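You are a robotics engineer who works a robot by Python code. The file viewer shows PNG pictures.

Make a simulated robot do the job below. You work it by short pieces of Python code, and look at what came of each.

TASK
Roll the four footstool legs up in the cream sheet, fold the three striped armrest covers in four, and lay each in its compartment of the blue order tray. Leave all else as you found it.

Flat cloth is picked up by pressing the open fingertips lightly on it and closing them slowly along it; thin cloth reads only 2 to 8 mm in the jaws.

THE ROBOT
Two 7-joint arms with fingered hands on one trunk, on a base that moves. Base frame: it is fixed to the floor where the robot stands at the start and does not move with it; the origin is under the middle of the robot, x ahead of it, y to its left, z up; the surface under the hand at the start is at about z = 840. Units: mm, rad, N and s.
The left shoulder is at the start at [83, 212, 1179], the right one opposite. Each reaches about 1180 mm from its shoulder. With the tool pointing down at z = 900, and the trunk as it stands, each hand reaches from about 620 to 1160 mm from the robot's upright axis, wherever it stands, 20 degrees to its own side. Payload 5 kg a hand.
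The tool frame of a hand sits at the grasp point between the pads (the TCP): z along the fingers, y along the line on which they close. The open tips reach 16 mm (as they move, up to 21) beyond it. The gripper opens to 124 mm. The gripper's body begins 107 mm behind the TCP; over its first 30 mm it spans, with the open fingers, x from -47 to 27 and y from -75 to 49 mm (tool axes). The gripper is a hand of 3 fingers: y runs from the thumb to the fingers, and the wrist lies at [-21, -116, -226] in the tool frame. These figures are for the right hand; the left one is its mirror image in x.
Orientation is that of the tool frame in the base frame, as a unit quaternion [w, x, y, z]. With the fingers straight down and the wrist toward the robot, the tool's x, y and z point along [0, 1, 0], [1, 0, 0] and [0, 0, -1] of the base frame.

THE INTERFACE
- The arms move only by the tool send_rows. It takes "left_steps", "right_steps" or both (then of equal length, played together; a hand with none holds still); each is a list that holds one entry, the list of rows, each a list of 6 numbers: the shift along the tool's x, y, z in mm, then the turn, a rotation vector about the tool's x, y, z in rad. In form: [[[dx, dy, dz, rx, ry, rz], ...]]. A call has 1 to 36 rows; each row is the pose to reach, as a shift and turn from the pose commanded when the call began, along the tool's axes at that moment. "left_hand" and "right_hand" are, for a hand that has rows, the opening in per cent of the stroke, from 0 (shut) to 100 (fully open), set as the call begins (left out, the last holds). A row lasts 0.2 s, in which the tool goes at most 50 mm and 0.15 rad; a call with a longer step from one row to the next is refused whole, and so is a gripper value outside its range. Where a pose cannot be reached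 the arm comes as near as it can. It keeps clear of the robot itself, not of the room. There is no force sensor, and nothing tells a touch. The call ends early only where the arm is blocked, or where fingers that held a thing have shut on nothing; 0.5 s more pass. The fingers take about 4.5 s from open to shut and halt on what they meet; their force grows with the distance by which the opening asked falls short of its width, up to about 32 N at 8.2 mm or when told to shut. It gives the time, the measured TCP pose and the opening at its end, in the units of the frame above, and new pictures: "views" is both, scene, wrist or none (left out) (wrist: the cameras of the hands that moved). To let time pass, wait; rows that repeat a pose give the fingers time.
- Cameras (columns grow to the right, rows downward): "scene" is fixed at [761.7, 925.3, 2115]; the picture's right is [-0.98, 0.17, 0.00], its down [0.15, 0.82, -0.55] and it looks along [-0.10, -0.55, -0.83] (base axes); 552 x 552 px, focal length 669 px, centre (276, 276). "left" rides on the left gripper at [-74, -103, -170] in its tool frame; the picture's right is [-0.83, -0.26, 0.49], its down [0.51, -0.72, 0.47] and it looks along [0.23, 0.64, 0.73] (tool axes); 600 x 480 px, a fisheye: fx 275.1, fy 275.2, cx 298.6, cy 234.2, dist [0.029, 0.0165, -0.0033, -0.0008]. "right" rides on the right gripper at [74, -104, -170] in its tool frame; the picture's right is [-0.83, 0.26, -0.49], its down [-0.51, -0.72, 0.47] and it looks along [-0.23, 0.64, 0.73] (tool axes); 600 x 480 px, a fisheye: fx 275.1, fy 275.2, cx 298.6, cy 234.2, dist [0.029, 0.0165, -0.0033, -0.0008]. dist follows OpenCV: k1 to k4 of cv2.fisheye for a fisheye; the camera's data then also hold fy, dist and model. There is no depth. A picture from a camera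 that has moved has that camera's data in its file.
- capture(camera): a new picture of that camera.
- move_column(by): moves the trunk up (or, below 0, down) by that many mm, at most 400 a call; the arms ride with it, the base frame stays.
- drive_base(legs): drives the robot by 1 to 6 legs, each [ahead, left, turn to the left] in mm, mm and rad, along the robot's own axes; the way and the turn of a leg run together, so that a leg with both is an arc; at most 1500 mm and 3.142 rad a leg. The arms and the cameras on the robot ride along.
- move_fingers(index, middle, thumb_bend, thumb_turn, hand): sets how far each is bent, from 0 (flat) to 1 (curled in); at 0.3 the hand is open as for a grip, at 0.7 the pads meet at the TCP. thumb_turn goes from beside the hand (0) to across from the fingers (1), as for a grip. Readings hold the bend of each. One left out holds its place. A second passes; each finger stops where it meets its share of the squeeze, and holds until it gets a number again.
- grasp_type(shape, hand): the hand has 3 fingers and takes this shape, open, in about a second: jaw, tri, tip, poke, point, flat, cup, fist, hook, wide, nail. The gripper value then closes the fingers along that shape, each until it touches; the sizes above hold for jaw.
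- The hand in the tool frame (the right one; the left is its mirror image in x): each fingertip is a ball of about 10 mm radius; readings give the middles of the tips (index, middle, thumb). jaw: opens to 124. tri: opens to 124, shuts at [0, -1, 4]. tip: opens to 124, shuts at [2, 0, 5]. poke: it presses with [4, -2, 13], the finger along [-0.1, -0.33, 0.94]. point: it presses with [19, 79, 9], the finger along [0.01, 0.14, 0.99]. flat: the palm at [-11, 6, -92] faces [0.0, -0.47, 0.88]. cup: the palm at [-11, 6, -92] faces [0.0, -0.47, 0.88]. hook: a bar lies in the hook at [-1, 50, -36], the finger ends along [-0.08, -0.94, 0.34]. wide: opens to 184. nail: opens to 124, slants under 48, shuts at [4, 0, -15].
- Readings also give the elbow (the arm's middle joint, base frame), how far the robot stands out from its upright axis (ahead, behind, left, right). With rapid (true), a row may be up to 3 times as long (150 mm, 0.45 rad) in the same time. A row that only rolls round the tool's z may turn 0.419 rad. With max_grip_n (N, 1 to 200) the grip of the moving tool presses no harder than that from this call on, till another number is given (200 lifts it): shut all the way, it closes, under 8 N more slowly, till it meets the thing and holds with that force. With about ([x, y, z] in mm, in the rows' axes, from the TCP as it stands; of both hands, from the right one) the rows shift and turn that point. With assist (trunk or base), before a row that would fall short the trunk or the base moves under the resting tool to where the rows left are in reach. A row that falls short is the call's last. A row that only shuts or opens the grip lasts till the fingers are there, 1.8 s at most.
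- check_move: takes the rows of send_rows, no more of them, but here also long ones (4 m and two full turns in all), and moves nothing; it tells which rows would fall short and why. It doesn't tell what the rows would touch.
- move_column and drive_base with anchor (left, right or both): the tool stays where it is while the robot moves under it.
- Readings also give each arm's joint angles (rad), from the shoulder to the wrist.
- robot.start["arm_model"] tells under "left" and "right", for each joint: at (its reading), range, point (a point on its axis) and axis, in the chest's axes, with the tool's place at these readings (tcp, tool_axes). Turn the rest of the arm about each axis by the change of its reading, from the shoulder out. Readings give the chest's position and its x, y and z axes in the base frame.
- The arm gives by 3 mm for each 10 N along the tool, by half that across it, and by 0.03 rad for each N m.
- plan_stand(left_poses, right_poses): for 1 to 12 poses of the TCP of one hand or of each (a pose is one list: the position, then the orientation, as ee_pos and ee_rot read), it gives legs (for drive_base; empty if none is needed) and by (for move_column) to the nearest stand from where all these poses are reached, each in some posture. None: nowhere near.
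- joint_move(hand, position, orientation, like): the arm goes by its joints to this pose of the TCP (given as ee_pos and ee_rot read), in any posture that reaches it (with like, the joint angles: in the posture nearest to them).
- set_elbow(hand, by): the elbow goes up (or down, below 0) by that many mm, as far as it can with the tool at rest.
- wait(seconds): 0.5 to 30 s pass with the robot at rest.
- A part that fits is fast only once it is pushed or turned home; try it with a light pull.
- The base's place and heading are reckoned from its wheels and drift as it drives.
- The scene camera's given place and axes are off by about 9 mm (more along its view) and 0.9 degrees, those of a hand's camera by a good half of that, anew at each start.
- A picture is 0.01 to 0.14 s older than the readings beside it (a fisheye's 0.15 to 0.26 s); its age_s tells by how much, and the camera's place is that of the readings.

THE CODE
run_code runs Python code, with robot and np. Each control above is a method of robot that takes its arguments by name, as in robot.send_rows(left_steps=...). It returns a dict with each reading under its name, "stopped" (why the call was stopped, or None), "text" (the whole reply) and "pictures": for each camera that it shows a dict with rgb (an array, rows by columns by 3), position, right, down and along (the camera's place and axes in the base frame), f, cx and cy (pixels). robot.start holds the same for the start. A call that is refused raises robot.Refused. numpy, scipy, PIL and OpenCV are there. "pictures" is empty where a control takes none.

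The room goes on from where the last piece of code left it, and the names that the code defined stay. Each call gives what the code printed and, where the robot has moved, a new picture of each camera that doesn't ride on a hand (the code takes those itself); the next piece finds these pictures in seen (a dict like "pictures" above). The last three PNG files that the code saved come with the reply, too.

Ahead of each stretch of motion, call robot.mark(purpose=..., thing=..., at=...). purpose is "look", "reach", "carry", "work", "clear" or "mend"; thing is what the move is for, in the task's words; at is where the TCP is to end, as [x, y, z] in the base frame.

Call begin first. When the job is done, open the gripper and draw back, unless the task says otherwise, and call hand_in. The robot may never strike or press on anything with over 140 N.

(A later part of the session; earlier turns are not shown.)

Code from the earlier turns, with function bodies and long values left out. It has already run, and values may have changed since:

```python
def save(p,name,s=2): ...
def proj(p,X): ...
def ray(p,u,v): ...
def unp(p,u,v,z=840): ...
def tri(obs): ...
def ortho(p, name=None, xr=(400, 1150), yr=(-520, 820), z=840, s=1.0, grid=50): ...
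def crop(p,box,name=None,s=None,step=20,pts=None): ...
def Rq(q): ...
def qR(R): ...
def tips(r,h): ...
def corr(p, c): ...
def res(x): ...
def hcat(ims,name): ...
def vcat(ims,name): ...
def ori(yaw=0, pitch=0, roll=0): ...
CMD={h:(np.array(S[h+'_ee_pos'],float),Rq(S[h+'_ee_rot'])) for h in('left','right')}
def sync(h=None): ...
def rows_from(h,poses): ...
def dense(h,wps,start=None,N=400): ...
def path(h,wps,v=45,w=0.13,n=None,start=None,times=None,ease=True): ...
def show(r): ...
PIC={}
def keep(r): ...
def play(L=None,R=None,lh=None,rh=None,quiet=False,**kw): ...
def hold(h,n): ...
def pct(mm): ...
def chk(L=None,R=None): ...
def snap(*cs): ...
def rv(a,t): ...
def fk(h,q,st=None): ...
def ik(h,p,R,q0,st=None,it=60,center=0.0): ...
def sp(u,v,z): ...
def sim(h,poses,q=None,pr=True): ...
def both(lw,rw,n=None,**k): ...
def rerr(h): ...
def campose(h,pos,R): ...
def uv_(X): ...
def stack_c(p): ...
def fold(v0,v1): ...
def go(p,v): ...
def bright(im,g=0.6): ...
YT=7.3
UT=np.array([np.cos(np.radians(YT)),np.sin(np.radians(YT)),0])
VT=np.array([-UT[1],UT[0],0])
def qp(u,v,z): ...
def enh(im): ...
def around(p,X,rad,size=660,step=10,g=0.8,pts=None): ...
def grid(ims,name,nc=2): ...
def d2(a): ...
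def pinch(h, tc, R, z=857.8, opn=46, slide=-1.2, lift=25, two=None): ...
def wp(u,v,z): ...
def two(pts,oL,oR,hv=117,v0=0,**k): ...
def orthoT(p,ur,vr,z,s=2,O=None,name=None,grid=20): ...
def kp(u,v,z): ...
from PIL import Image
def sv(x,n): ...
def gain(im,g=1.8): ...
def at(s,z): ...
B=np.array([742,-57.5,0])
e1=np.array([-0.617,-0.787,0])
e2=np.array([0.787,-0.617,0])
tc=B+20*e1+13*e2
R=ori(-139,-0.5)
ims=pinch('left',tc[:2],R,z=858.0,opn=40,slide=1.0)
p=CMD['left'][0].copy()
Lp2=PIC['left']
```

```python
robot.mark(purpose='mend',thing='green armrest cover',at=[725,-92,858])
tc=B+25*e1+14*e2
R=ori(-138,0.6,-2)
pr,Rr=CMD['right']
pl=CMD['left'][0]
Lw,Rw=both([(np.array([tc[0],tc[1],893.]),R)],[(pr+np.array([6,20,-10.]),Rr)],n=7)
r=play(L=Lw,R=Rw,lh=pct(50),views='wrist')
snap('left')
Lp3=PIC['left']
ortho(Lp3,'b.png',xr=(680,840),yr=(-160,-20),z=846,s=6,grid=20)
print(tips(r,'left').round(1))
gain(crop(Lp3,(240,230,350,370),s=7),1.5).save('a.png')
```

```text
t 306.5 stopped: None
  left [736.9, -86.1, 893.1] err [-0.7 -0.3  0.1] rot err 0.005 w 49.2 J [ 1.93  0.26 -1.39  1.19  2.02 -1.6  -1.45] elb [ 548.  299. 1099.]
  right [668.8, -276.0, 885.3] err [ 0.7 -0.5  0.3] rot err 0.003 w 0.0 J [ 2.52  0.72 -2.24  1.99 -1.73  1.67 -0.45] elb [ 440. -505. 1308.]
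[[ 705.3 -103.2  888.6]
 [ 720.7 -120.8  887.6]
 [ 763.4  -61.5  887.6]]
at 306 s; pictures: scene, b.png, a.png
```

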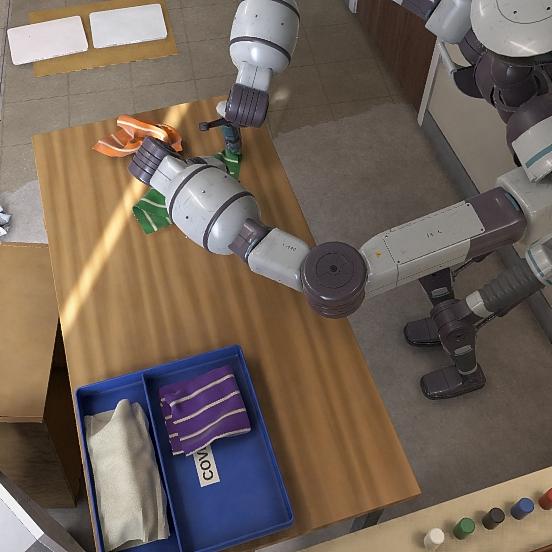

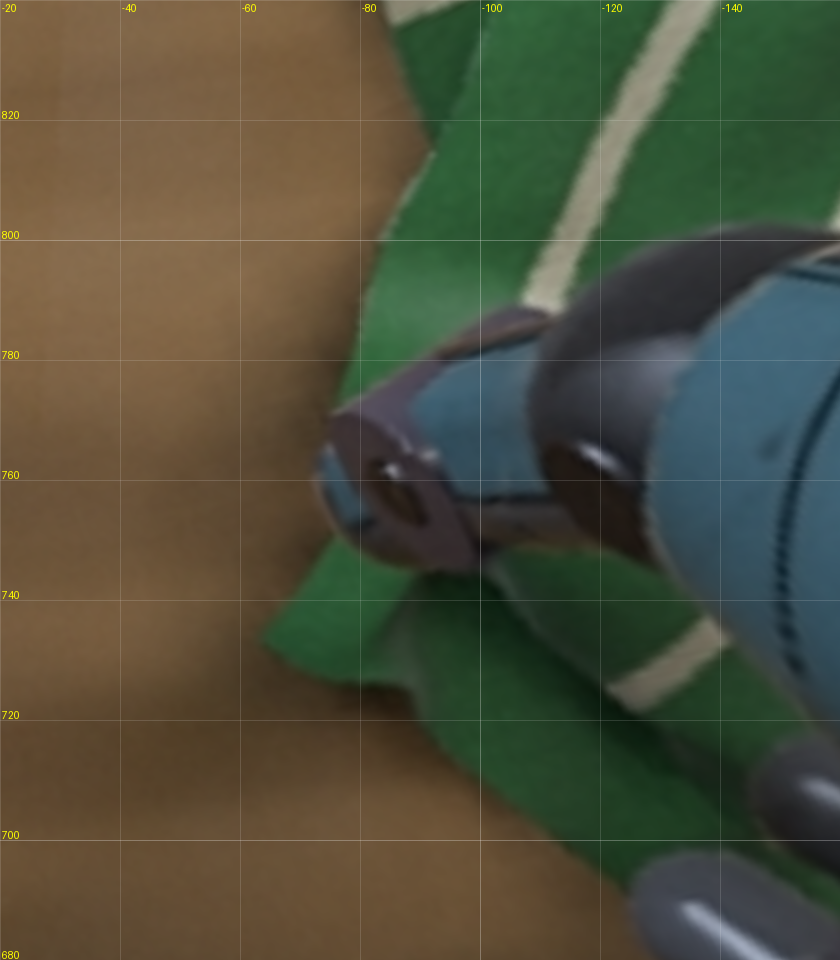

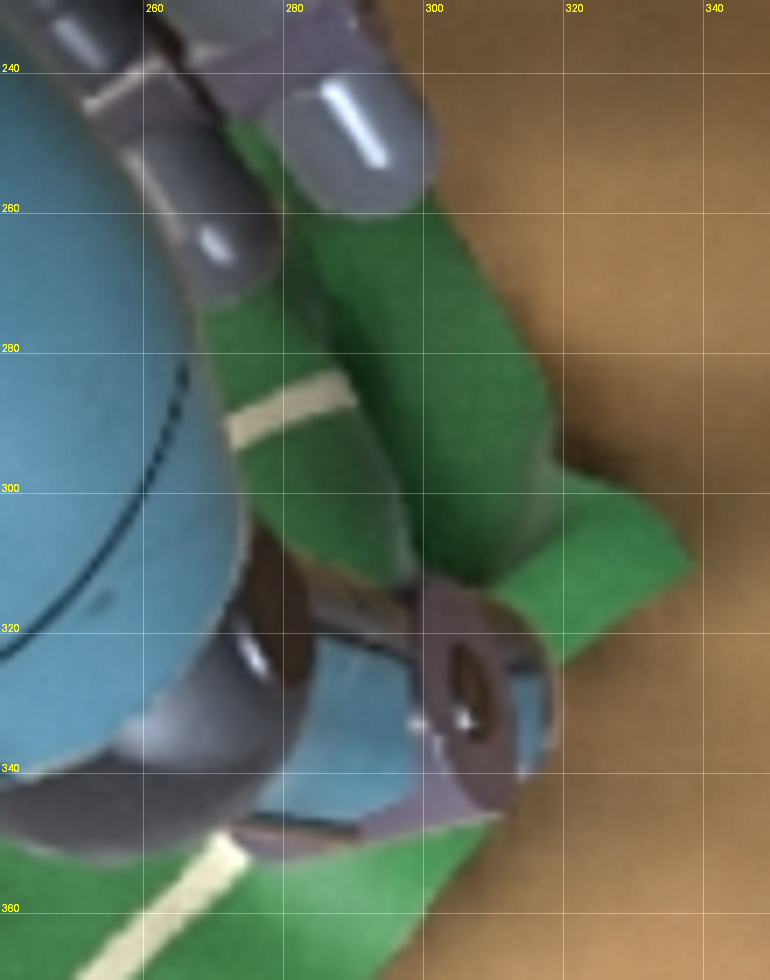

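```python
tc=B+17*e1+10.5*e2
ims=pinch('left',tc[:2],R,z=857.0,opn=44,slide=0.7)
p=CMD['left'][0].copy()
r=play(L=path('left',[(p+np.array([-6,6,38.]),R)],v=12),views='both')
snap('left')
hcat([i.crop((200,180,400,400)).resize((600,660),Image.LANCZOS) for i in list(ims)+[Image.fromarray(PIC['left']['rgb'])]],'a.png')
```

```text
down [738.9, -78.0, 859.5] [855. 855. 854.] [-0.0031 -0.0006  0.0012]
shut [735.9, -80.9, 859.7] 0.0 [[-7.0, 4.1, 5.0], [14.8, 2.0, 5.2], [0.3, -8.2, 3.8]]
t 313.9 stopped: None
  left [729.1, -75.6, 895.7] err [-0.5 -0.5  0.4] rot err 0.002 w 0.0 J [ 1.94  0.29 -1.4   1.24  2.03 -1.59 -1.44] elb [ 545.  314. 1101.]
  right [668.4, -276.1, 885.2] err [ 0.3 -0.6  0.2] rot err 0.003 w 0.0 J [ 2.52  0.72 -2.24  1.99 -1.73  1.67 -0.45] elb [ 440. -505. 1308.]
at 314 s; pictures: scene, a.png
```

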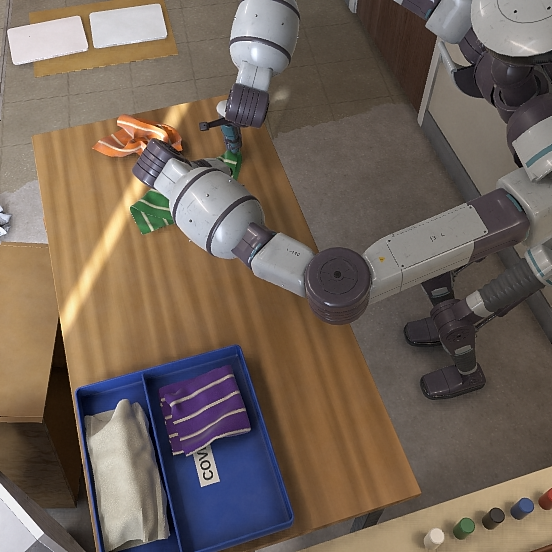

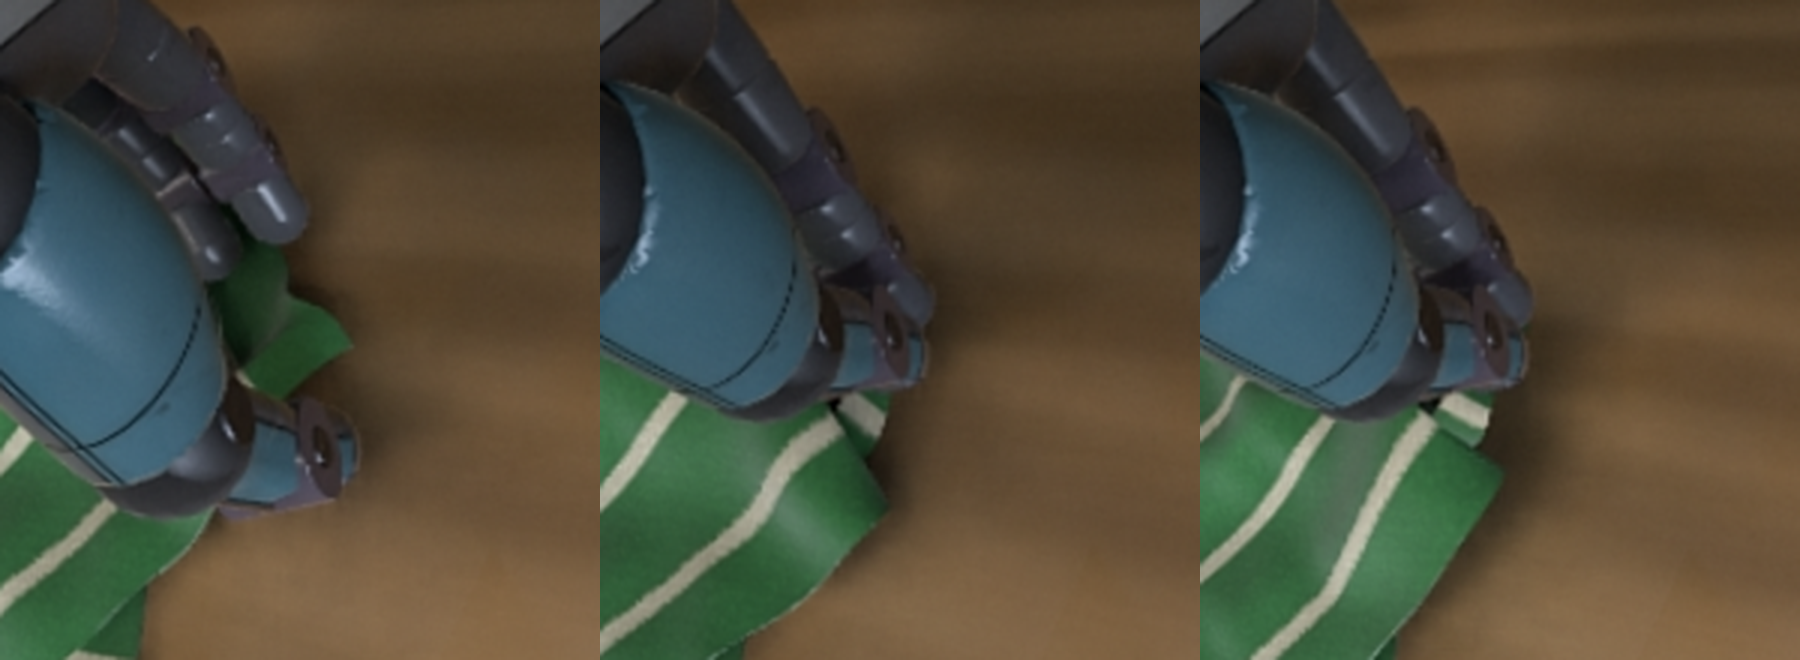

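```python
oL=ori(YT-90,0); oR=ori(YT-90,-18)
V0=-25; HV=112
pl,Rl=CMD['left']; pr,Rr=CMD['right']
Lp_=[(np.array([728,-40,1010.]),ori(-118,0)),(wp(-90,V0+HV-50,1170),ori(-95,0)),(wp(-120,V0+HV,1235),oL)]
Rp_=[(np.array([690,-253,1005.]),ori(-85,-5)),(wp(-100,V0-HV-48,1170),ori(-84,-13)),(wp(-120,V0-HV,1235),oR)]
n=18
Lw=path('left',Lp_,n=n,times=[0.33,0.75,1.0]); Rw=path('right',Rp_,n=n,times=[0.33,0.75,1.0])
print([round(float(np.linalg.norm(a[0]-b[0]))) for a,b in zip(Lw,Rw)])
print([round(float(np.linalg.norm(Lw[i+1][0]-Lw[i][0]))) for i in range(n-1)])
chk(L=Lw,R=Rw); sim('left',Lw); sim('right',Rw)
```

```text
[211, 214, 218, 224, 228, 232, 234, 233, 229, 228, 228, 229, 229, 229, 228, 227, 226, 224]
[48, 43, 40, 45, 46, 43, 36, 25, 16, 16, 14, 13, 11, 9, 7, 4, 2]
Traceback (most recent call last):
  File "code94", line 10, in <module>
    chk(L=Lw,R=Rw); sim('left',Lw); sim('right',Rw)
    ~~~^^^^^^^^^^^
  File "code6", line 86, in chk
    r=robot.check_move(**a); print(r['text'][:900]); return r
Refused: give rows for one hand, or as many for the one as for the other
at 314 s; pictures: none, as the robot has not moved
```

```python
from scipy.spatial.transform import Rotation as Rot, Slerp
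from scipy.interpolate import PchipInterpolator
def duo(keys,n,ease=0.25):
    """keys: list of (t,centre,angle_deg of right->left,dist,RL,RR); start from CMD"""
    pl,Rl=CMD['left']; pr,Rr=CMD['right']
    d=pl-pr
    k0=(0.,(pl+pr)/2,np.degrees(np.arctan2(d[1],d[0])),np.hypot(d[0],d[1]),Rl,Rr)
    K=[k0]+list(keys); T=[k[0] for k in K]
    C=PchipInterpolator(T,np.array([np.r_[k[1],k[2],k[3],(d[2] if i==0 else 0)] for i,k in enumerate(K)]))
    SL=Slerp(T,Rot.concatenate([k[4] for k in K])); SR=Slerp(T,Rot.concatenate([k[5] for k in K]))
    s=np.arange(1,n+1)/n; s=(1-ease)*s+ease*(0.5-0.5*np.cos(np.pi*s)); s=np.clip(s*T[-1],0,T[-1])
    L=[];R_=[]
    for t in s:
        c=C(t); h=np.array([np.cos(np.radians(c[3]))*c[4],np.sin(np.radians(c[3]))*c[4],c[5]])/2
        L.append((c[:3]+h,SL(t))); R_.append((c[:3]-h,SR(t)))
    return L,R_
V0=-25
Lw,Rw=duo([(0.33,np.array([712,-140,1020.]),80,214,ori(-118,0),ori(-85,-6)),
           (0.68,wp(-100,V0-70,1170),92,220,ori(-95,0),ori(-84,-13)),
           (1.0,wp(-120,V0,1235),90+YT,224,oL,oR)],n=17)
print([round(float(np.linalg.norm(Lw[i+1][0]-Lw[i][0]))) for i in range(len(Lw)-1)])
chk(L=Lw,R=Rw); sim('left',Lw); sim('right',Rw)
```

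```text
[19, 21, 23, 26, 28, 35, 42, 45, 42, 34, 25, 22, 20, 17, 14, 11]
every row is in reach
left fingertips at the last pose, as now bent (base frame): [[664.0, 166.0, 1230.0], [685.0, 171.0, 1230.0], [669.0, 179.0, 1231.0]]
right fingertips at the last pose, as now bent (base frame): [[708.0, -47.0, 1232.0], [684.0, -54.0, 1230.0], [695.0, -42.0, 1235.0]]
left max err 0.3 0.000 lowest elbow [ 544.  323. 1109.] end q [ 2.31  0.9  -1.22  1.7   2.11 -1.48 -0.5 ] end elbow [ 399.  565. 1253.]
right max err 0.3 0.000 lowest elbow [ 434. -509. 1316.] end q [ 2.79  0.45 -1.85  1.6  -1.17  1.87 -0.65] end elbow [ 437. -388. 1452.]
at 314 s; pictures: scene
```

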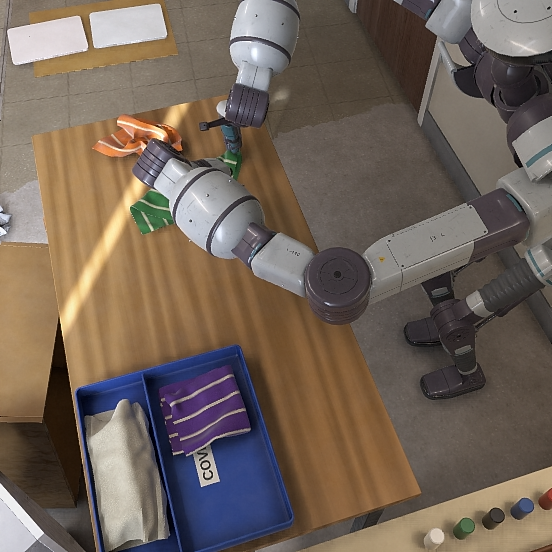

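```python
robot.mark(purpose='work',thing='green armrest cover',at=[float(x) for x in Lw[-1][0].round()])
r=play(L=Lw,R=Rw,views='both')
snap('scene','left','right')
S,Lp,Rp=PIC['scene'],PIC['left'],PIC['right']
crop(S,(150,100,350,330),s=4).save('a.png')
Image.fromarray(Lp['rgb']).resize((1200,960),Image.LANCZOS).save('l.png')
Image.fromarray(Rp['rgb']).resize((1200,960),Image.LANCZOS).save('r.png')
```

```text
t 318.5 stopped: None
  left [669.5, 171.8, 1236.2] err [-0.4  0.8  1.2] rot err 0.004 w 0.0 J [ 2.3   0.9  -1.21  1.7   2.1  -1.49 -0.5 ] elb [ 400.  564. 1251.]
  right [698.3, -51.3, 1234.8] err [-0.1 -0.2 -0.2] rot err 0.002 w 0.0 J [ 2.8   0.45 -1.85  1.6  -1.16  1.86 -0.66] elb [ 436. -387. 1452.]
at 319 s; pictures: scene, a.png, l.png, r.png
```

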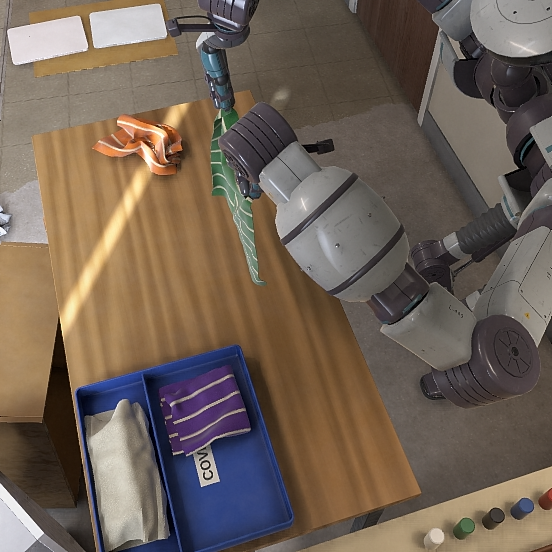

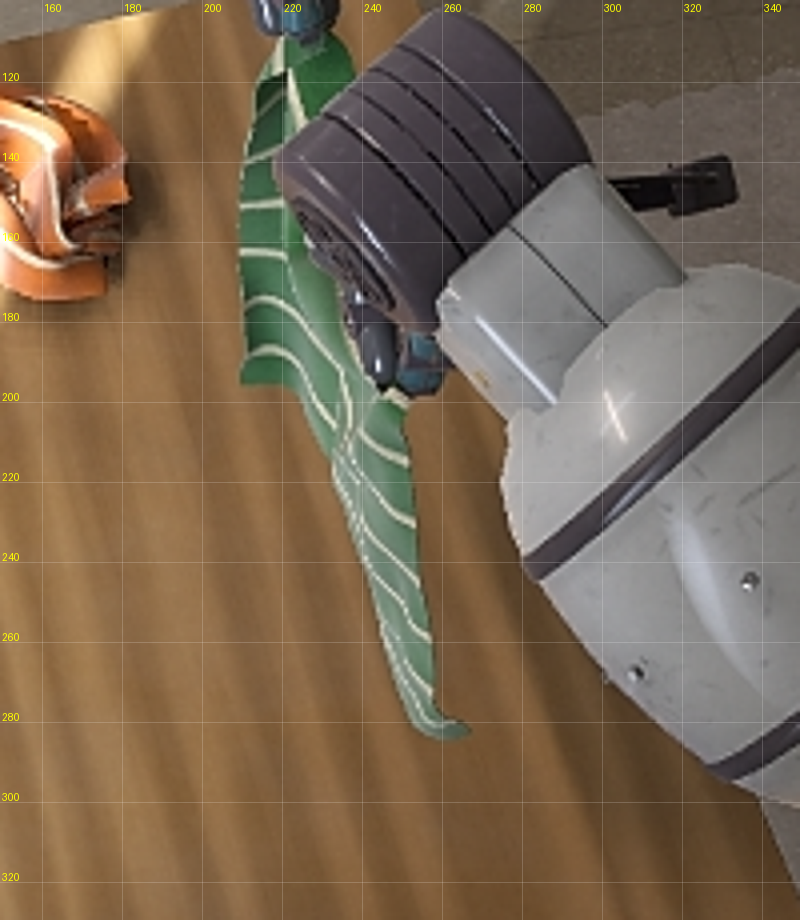

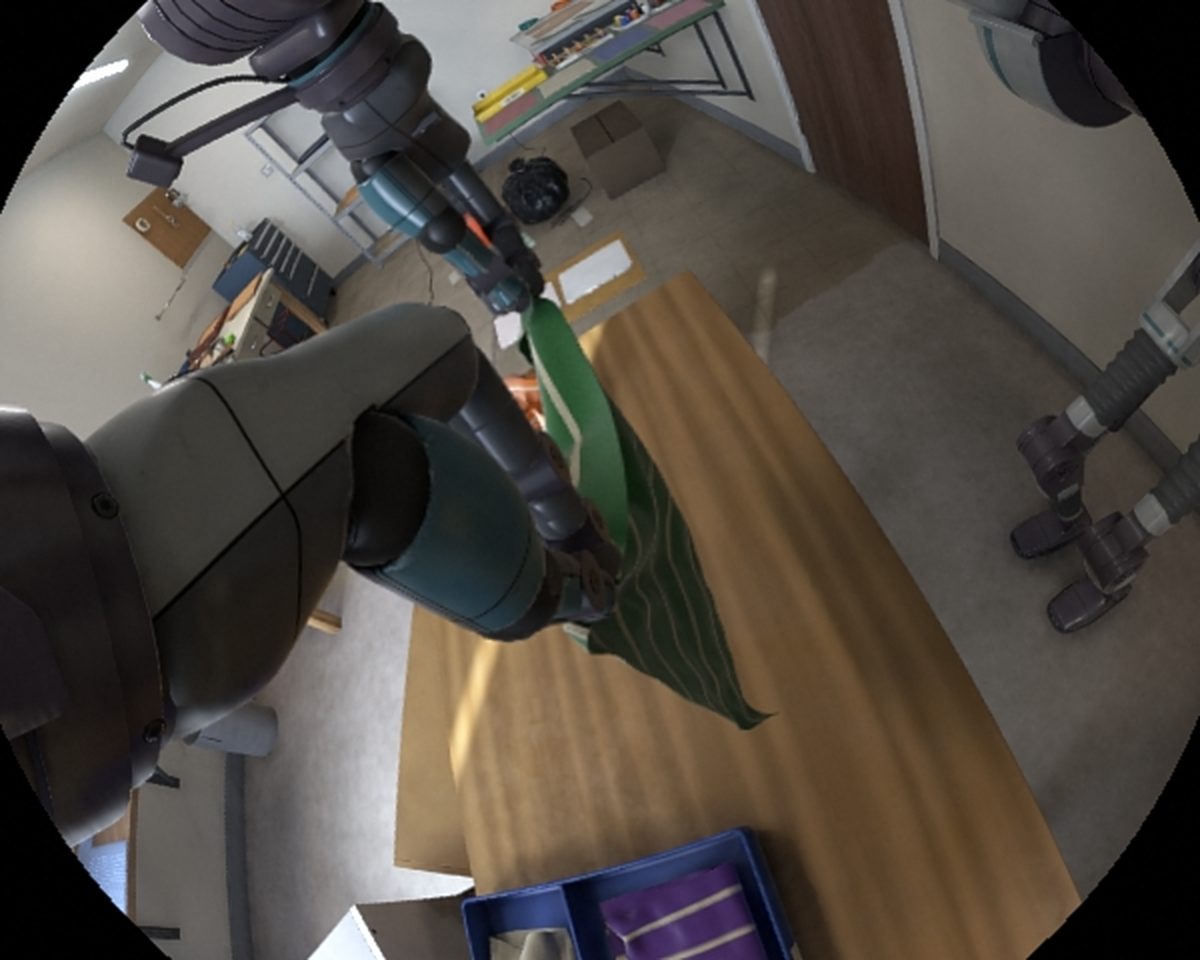

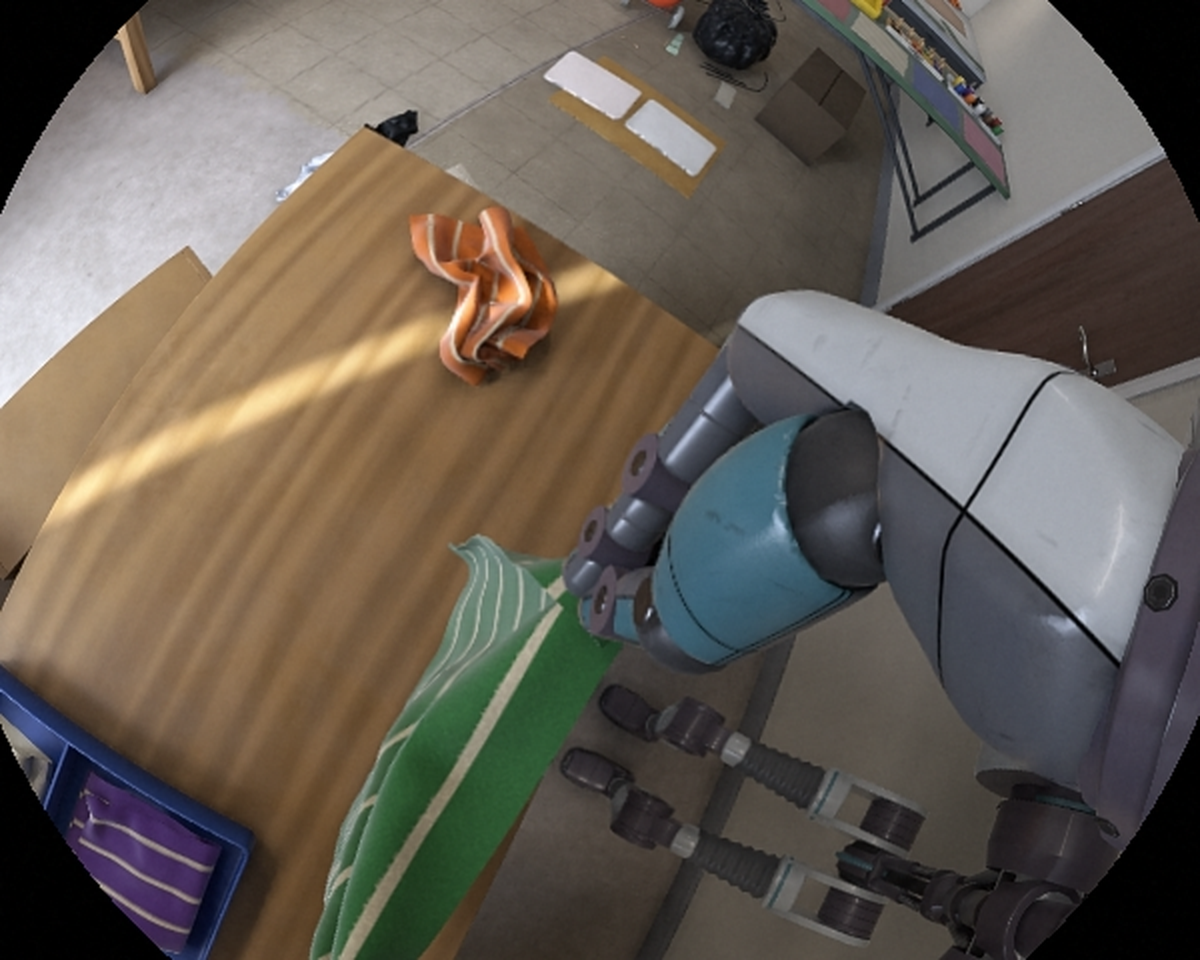

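```python
snap('scene','left','right')
S,Lp,Rp=PIC['scene'],PIC['left'],PIC['right']
crop(S,(195,100,285,295),s=6).save('a.png')
gain(crop(Lp,(250,135,400,380),s=5),1.7).save('b.png')
gain(crop(Rp,(140,255,320,480),s=5),1.2).save('c.png')
def uv(p): 
    q=np.array(p[:2])-np.array([800,100]); return np.array([q@UT[:2],q@VT[:2]]+list(p[2:]))
```

```text
at 320 s; pictures: a.png, b.png, c.png
```

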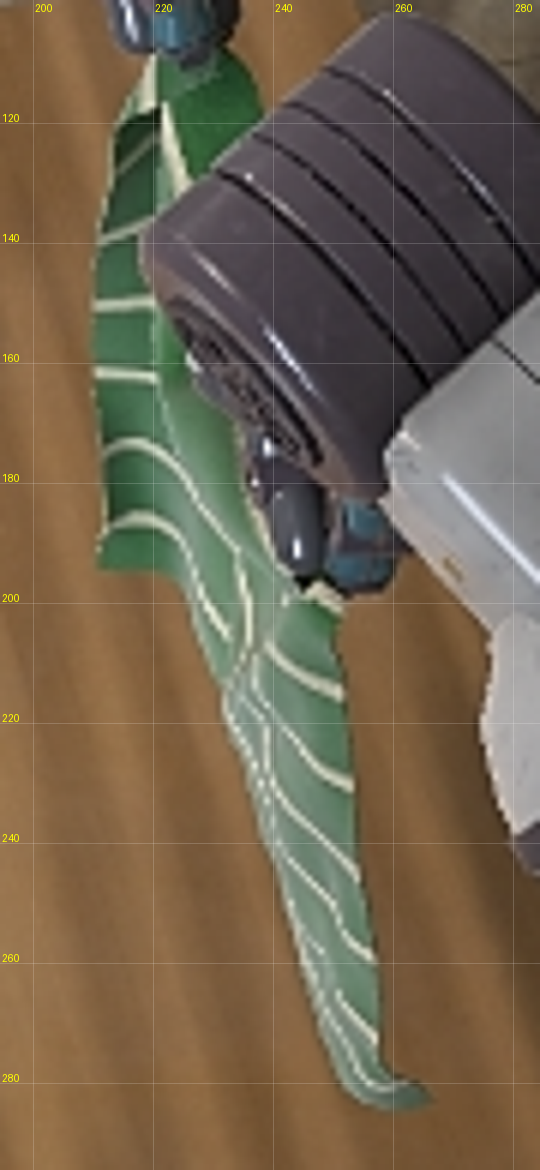

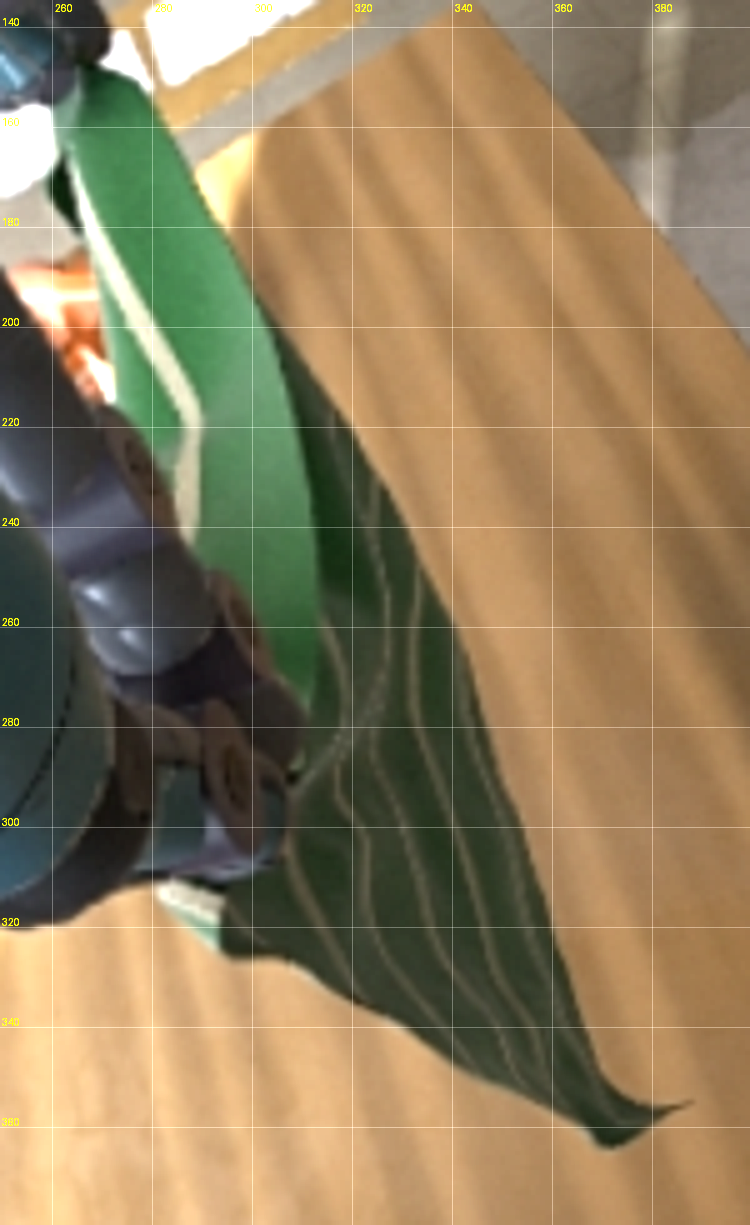

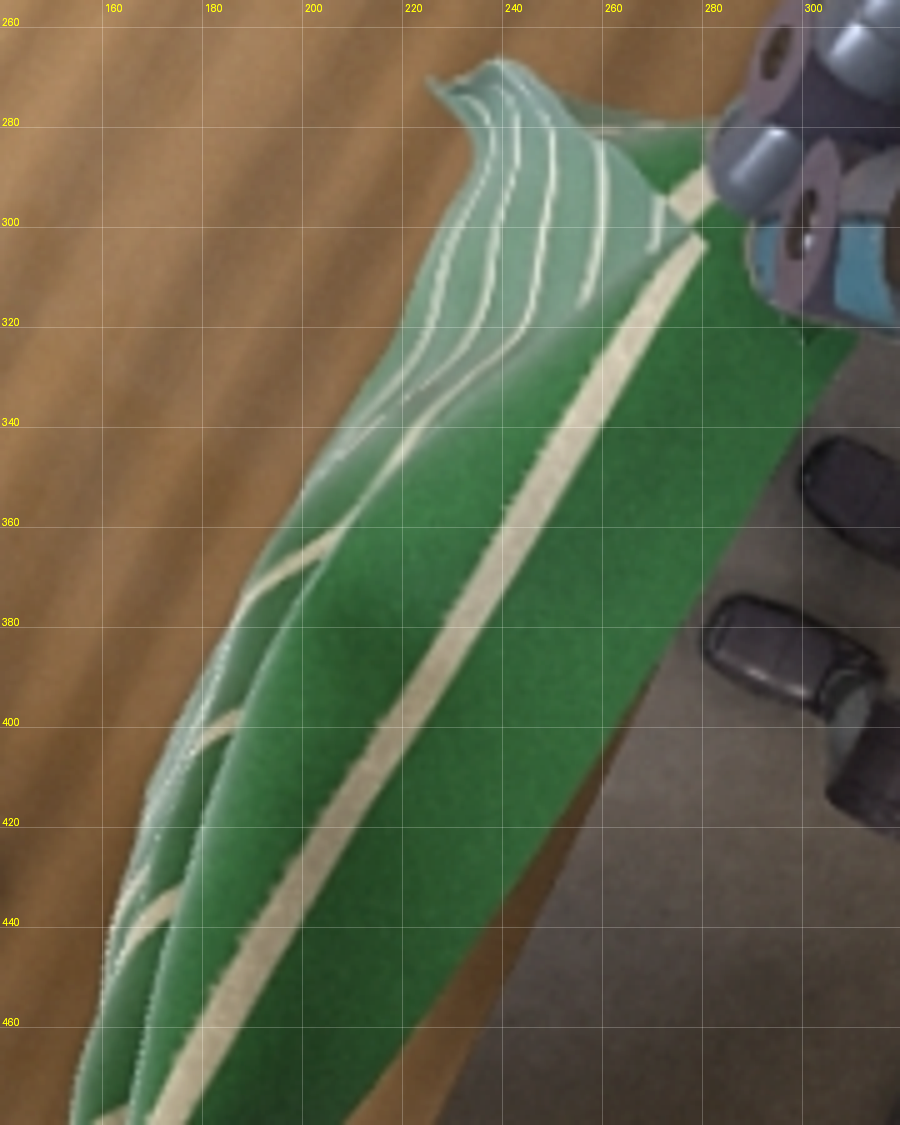

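```python
Dp,e=tri([(S,210.5,194.5),(Rp,225,270)]); print('D',uv(Dp).round(),e)
Ep,e=tri([(S,266,283),(Lp,388,375)]); print('E',uv(Ep).round(),e)
# stripe 1 in both wrist cams
Ls=[(266,172),(272,188),(280,203),(288,218),(287,230),(286,241)]
Rs=np.array([(278,303),(255,338),(232,376),(210,413),(190,445),(172,477)])
tt=np.linspace(0,5,200); Rs2=np.c_[np.interp(tt,range(6),Rs[:,0]),np.interp(tt,range(6),Rs[:,1])]
for l in Ls:
    best=min((tri([(Lp,*l),(Rp,*q)]) for q in Rs2),key=lambda x:x[1].sum())
    print(l,uv(best[0]).round(),best[1])
print(uv(CMD['left'][0]),uv(CMD['right'][0]))
```

```text
D [ -79. -162.  948.] [0.9 0.9]
E [-123.  148. 1013.] [3.6 3.6]
(266, 172) [-116. -121. 1197.] [0.1 0.1]
(272, 188) [-114.  -93. 1189.] [0.1 0.1]
(280, 203) [-115.  -71. 1178.] [0.1 0.1]
(288, 218) [-116.  -49. 1169.] [0.1 0.1]
(287, 230) [-112.  -25. 1176.] [0. 0.]
(286, 241) [-109.   -5. 1182.] [0. 0.]
[-120.   87. 1235.] [-120. -137. 1235.]
at 320 s; pictures: none, as the robot has not moved
```

```python
robot.mark(purpose='work',thing='green armrest cover',at=[float(x) for x in wp(150,V0+118,950).round()])
A=90+YT
keys=[(0.2,wp(-122,V0,1160),A,234,oL,oR),(0.34,wp(-88,V0,1122),A,236,oL,oR),(0.55,wp(-10,V0,1062),A,236,oL,oR),(0.76,wp(70,V0,1000),A,236,oL,oR),(0.9,wp(125,V0,963),A,236,oL,oR),(1.0,wp(158,V0,948),A,236,oL,oR)]
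Lw,Rw=duo(keys,n=20)
c=robot.check_move
chk(L=Lw,R=Rw); sim('left',Lw); sim('right',Rw)
```

```text
every row is in reach
left fingertips at the last pose, as now bent (base frame): [[938.0, 208.0, 943.0], [960.0, 212.0, 943.0], [944.0, 221.0, 944.0]]
right fingertips at the last pose, as now bent (base frame): [[985.0, -19.0, 945.0], [961.0, -26.0, 944.0], [972.0, -13.0, 949.0]]
left max err 0.3 0.000 lowest elbow [ 509.  429. 1145.] end q [ 2.02  0.51 -1.33  0.79  1.97 -1.4  -1.2 ] end elbow [ 517.  413. 1145.]
right max err 0.3 0.000 lowest elbow [ 558. -191. 1239.] end q [ 2.28  0.02 -2.01  0.65 -1.42  1.59 -1.12] end elbow [ 558. -191. 1239.]
at 320 s; pictures: scene
```

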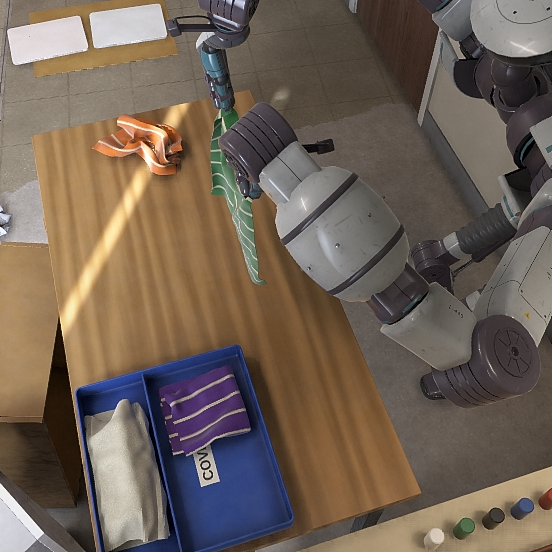

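```python
r=play(L=Lw,R=Rw,views='both')
snap('scene','left','right')
S,Lp,Rp=PIC['scene'],PIC['left'],PIC['right']
Image.fromarray(Lp['rgb']).resize((1200,960),Image.LANCZOS).save('l.png')
Image.fromarray(Rp['rgb']).resize((1200,960),Image.LANCZOS).save('r.png')
hcat([orthoT(p,(-160,200),(-220,170),845,s=2) for p in (S,Lp,Rp)],'a.png')
```

```text
t 324.6 stopped: None
  left [944.4, 213.0, 948.4] err [-0.5  0.7  0.4] rot err 0.008 w 0.0 J [ 2.02  0.51 -1.32  0.79  1.98 -1.41 -1.21] elb [ 517.  413. 1145.]
  right [975.4, -21.9, 948.1] err [ 0.5 -0.1  0.1] rot err 0.003 w 0.0 J [ 2.27  0.02 -1.99  0.64 -1.44  1.6  -1.12] elb [ 559. -191. 1237.]
at 325 s; pictures: scene, l.png, r.png
```

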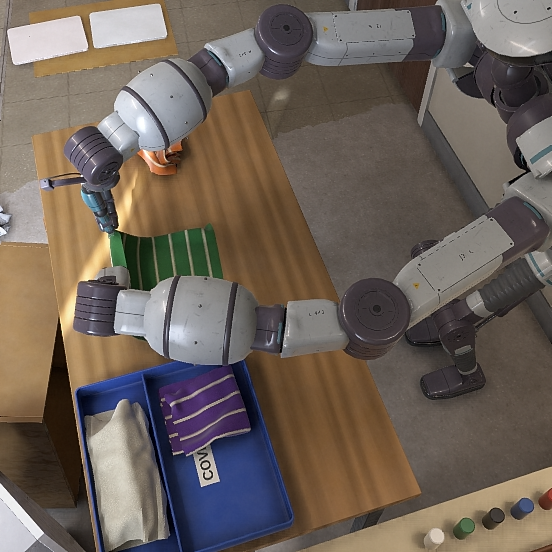

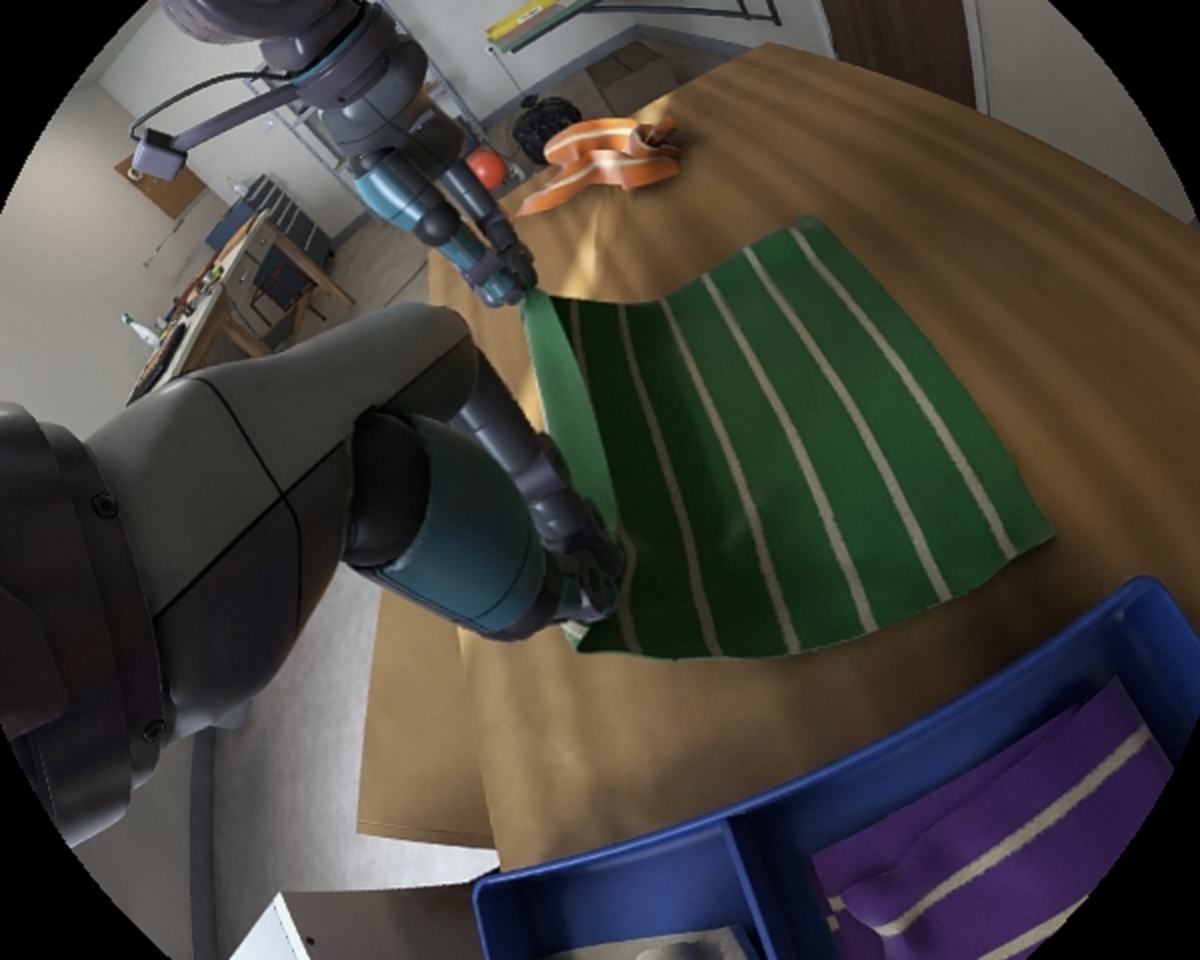

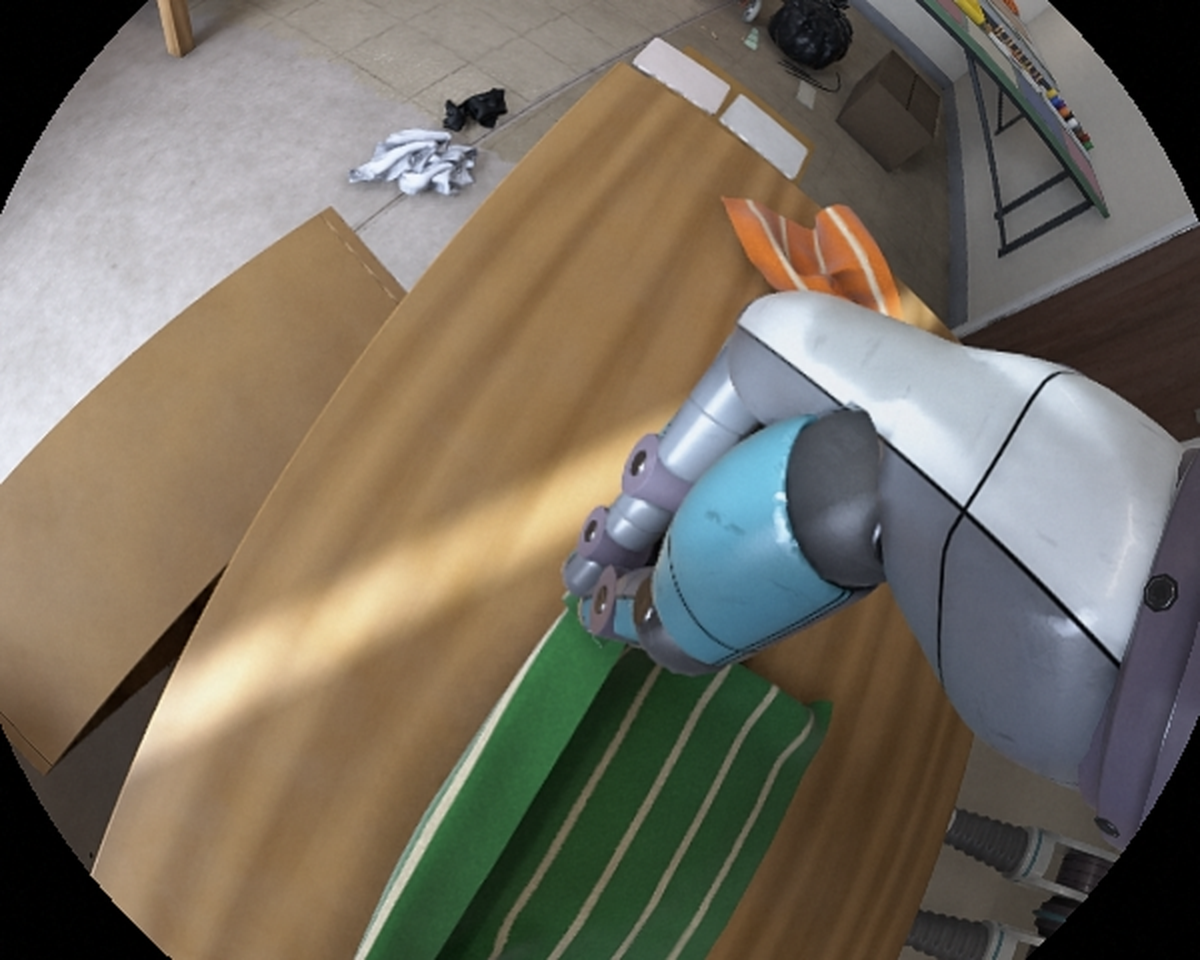

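```python
ims=[orthoT(p,(-160,200),(-220,170),845,s=2) for p in (S,Lp)]
print(type(ims[0]), getattr(ims[0],'size',None))
hcat(ims,'o2.png')
print('D',uv(unp(S,212,224,845)).round(),uv(unp(Lp,405,107,845)).round(),uv(unp(Rp,416,351,845)).round())
print('E',uv(unp(Lp,528,267,845)).round())
for px in [(505,278),(473,299),(436,315),(397,326),(359,328),(316,326)]: print(px,uv(unp(Lp,*px,845)).round())
for px in [(396,115),(373,124),(352,137),(331,150),(311,153)]: print(px,uv(unp(Lp,*px,845)).round())
```

```text
<class 'PIL.Image.Image'> (780, 720)
D [ -74. -158.  845.] [ -78. -163.  845.] [ -80. -162.  845.]
E [-42. 146. 845.]
(505, 278) [-15. 141. 845.]
(473, 299) [ 24. 142. 845.]
(436, 315) [ 63. 137. 845.]
(397, 326) [102. 128. 845.]
(359, 328) [139. 112. 845.]
(316, 326) [184.  88. 845.]
(396, 115) [ -56. -156.  845.]
(373, 124) [ -16. -166.  845.]
(352, 137) [  26. -165.  845.]
(331, 150) [  66. -164.  845.]
(311, 153) [  97. -187.  845.]
at 325 s; pictures: o2.png
```

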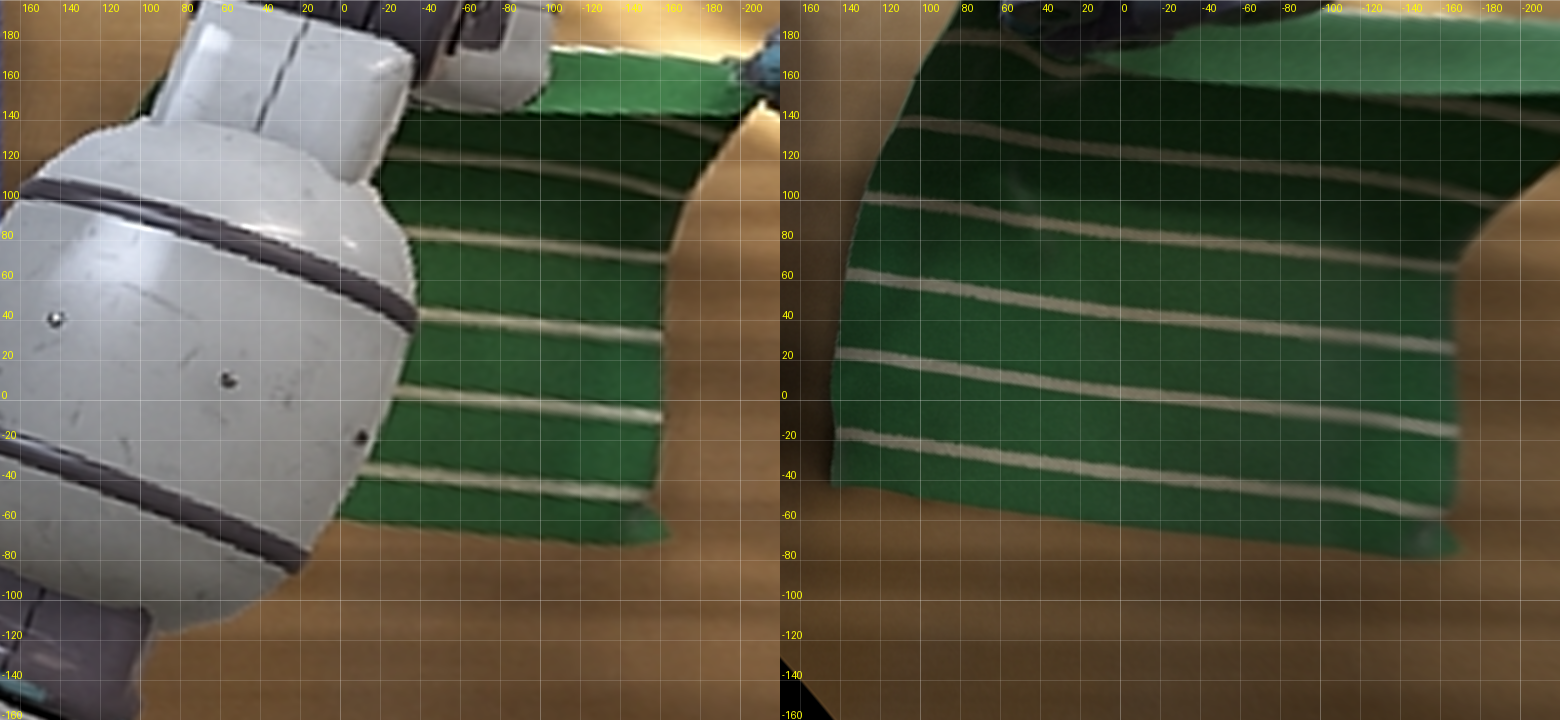

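```python
th=np.radians(-6.5); cu=np.array([np.cos(th),np.sin(th)]); M=np.array([-60.5,-7.5])
def cp(s,z): q=M+cu*s; return wp(q[0],q[1],z)
oL2=ori(YT-95,-14); oR2=ori(YT-95,-18)
keys=[(0.2,cp(185,957),95.5,236,ori(YT-92,-3),oR),(0.42,cp(138,953),93.5,236,ori(YT-94,-7),oR2),(0.63,cp(92,928),92.7,236,ori(YT-95,-11),oR2),(0.83,cp(48,896),92.7,236,oL2,oR2),(1.0,cp(17,869),92.7,236,oL2,oR2)]
Lw,Rw=duo(keys,n=18,ease=0.4)
robot.mark(purpose='work',thing='green armrest cover',at=[float(x) for x in Lw[-1][0].round()])
c=chk(L=Lw,R=Rw); sim('left',Lw)
if 'every row' in c['text']:
    r=play(L=Lw,R=Rw,views='both')
    snap('scene','left','right')
    S,Lp,Rp=PIC['scene'],PIC['left'],PIC['right']
    Image.fromarray(Lp['rgb']).resize((1200,960),Image.LANCZOS).save('l.png')
    Image.fromarray(Rp['rgb']).resize((1200,960),Image.LANCZOS).save('r.png')
    hcat([orthoT(p,(-140,140),(-200,180),847,s=1.6) for p in (S,Lp,Rp)],'o3.png')
```

```text
every row is in reach
left fingertips at the last pose, as now bent (base frame): [[745.0, 200.0, 863.0], [767.0, 203.0, 864.0], [752.0, 212.0, 867.0]]
right fingertips at the last pose, as now bent (base frame): [[774.0, -30.0, 866.0], [749.0, -35.0, 864.0], [762.0, -23.0, 869.0]]
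left max err 0.3 0.000 lowest elbow [ 428.  542. 1128.] end q [ 1.96  0.83 -1.48  1.6   1.75 -1.27 -0.81] end elbow [ 428.  542. 1128.]
t 329.6 stopped: None
  left [751.5, 203.1, 868.8] err [-0.9  0.1 -0.2] rot err 0.003 w 0.0 J [ 1.96  0.83 -1.48  1.6   1.76 -1.26 -0.81] elb [ 427.  542. 1129.]
  right [764.1, -33.3, 869.4] err [ 0.6 -0.5  0.4] rot err 0.003 w 0.0 J [ 2.37  0.36 -2.06  1.59 -1.48  1.48 -0.45] elb [ 531. -351. 1278.]
at 330 s; pictures: scene, l.png, r.png, o3.png
```

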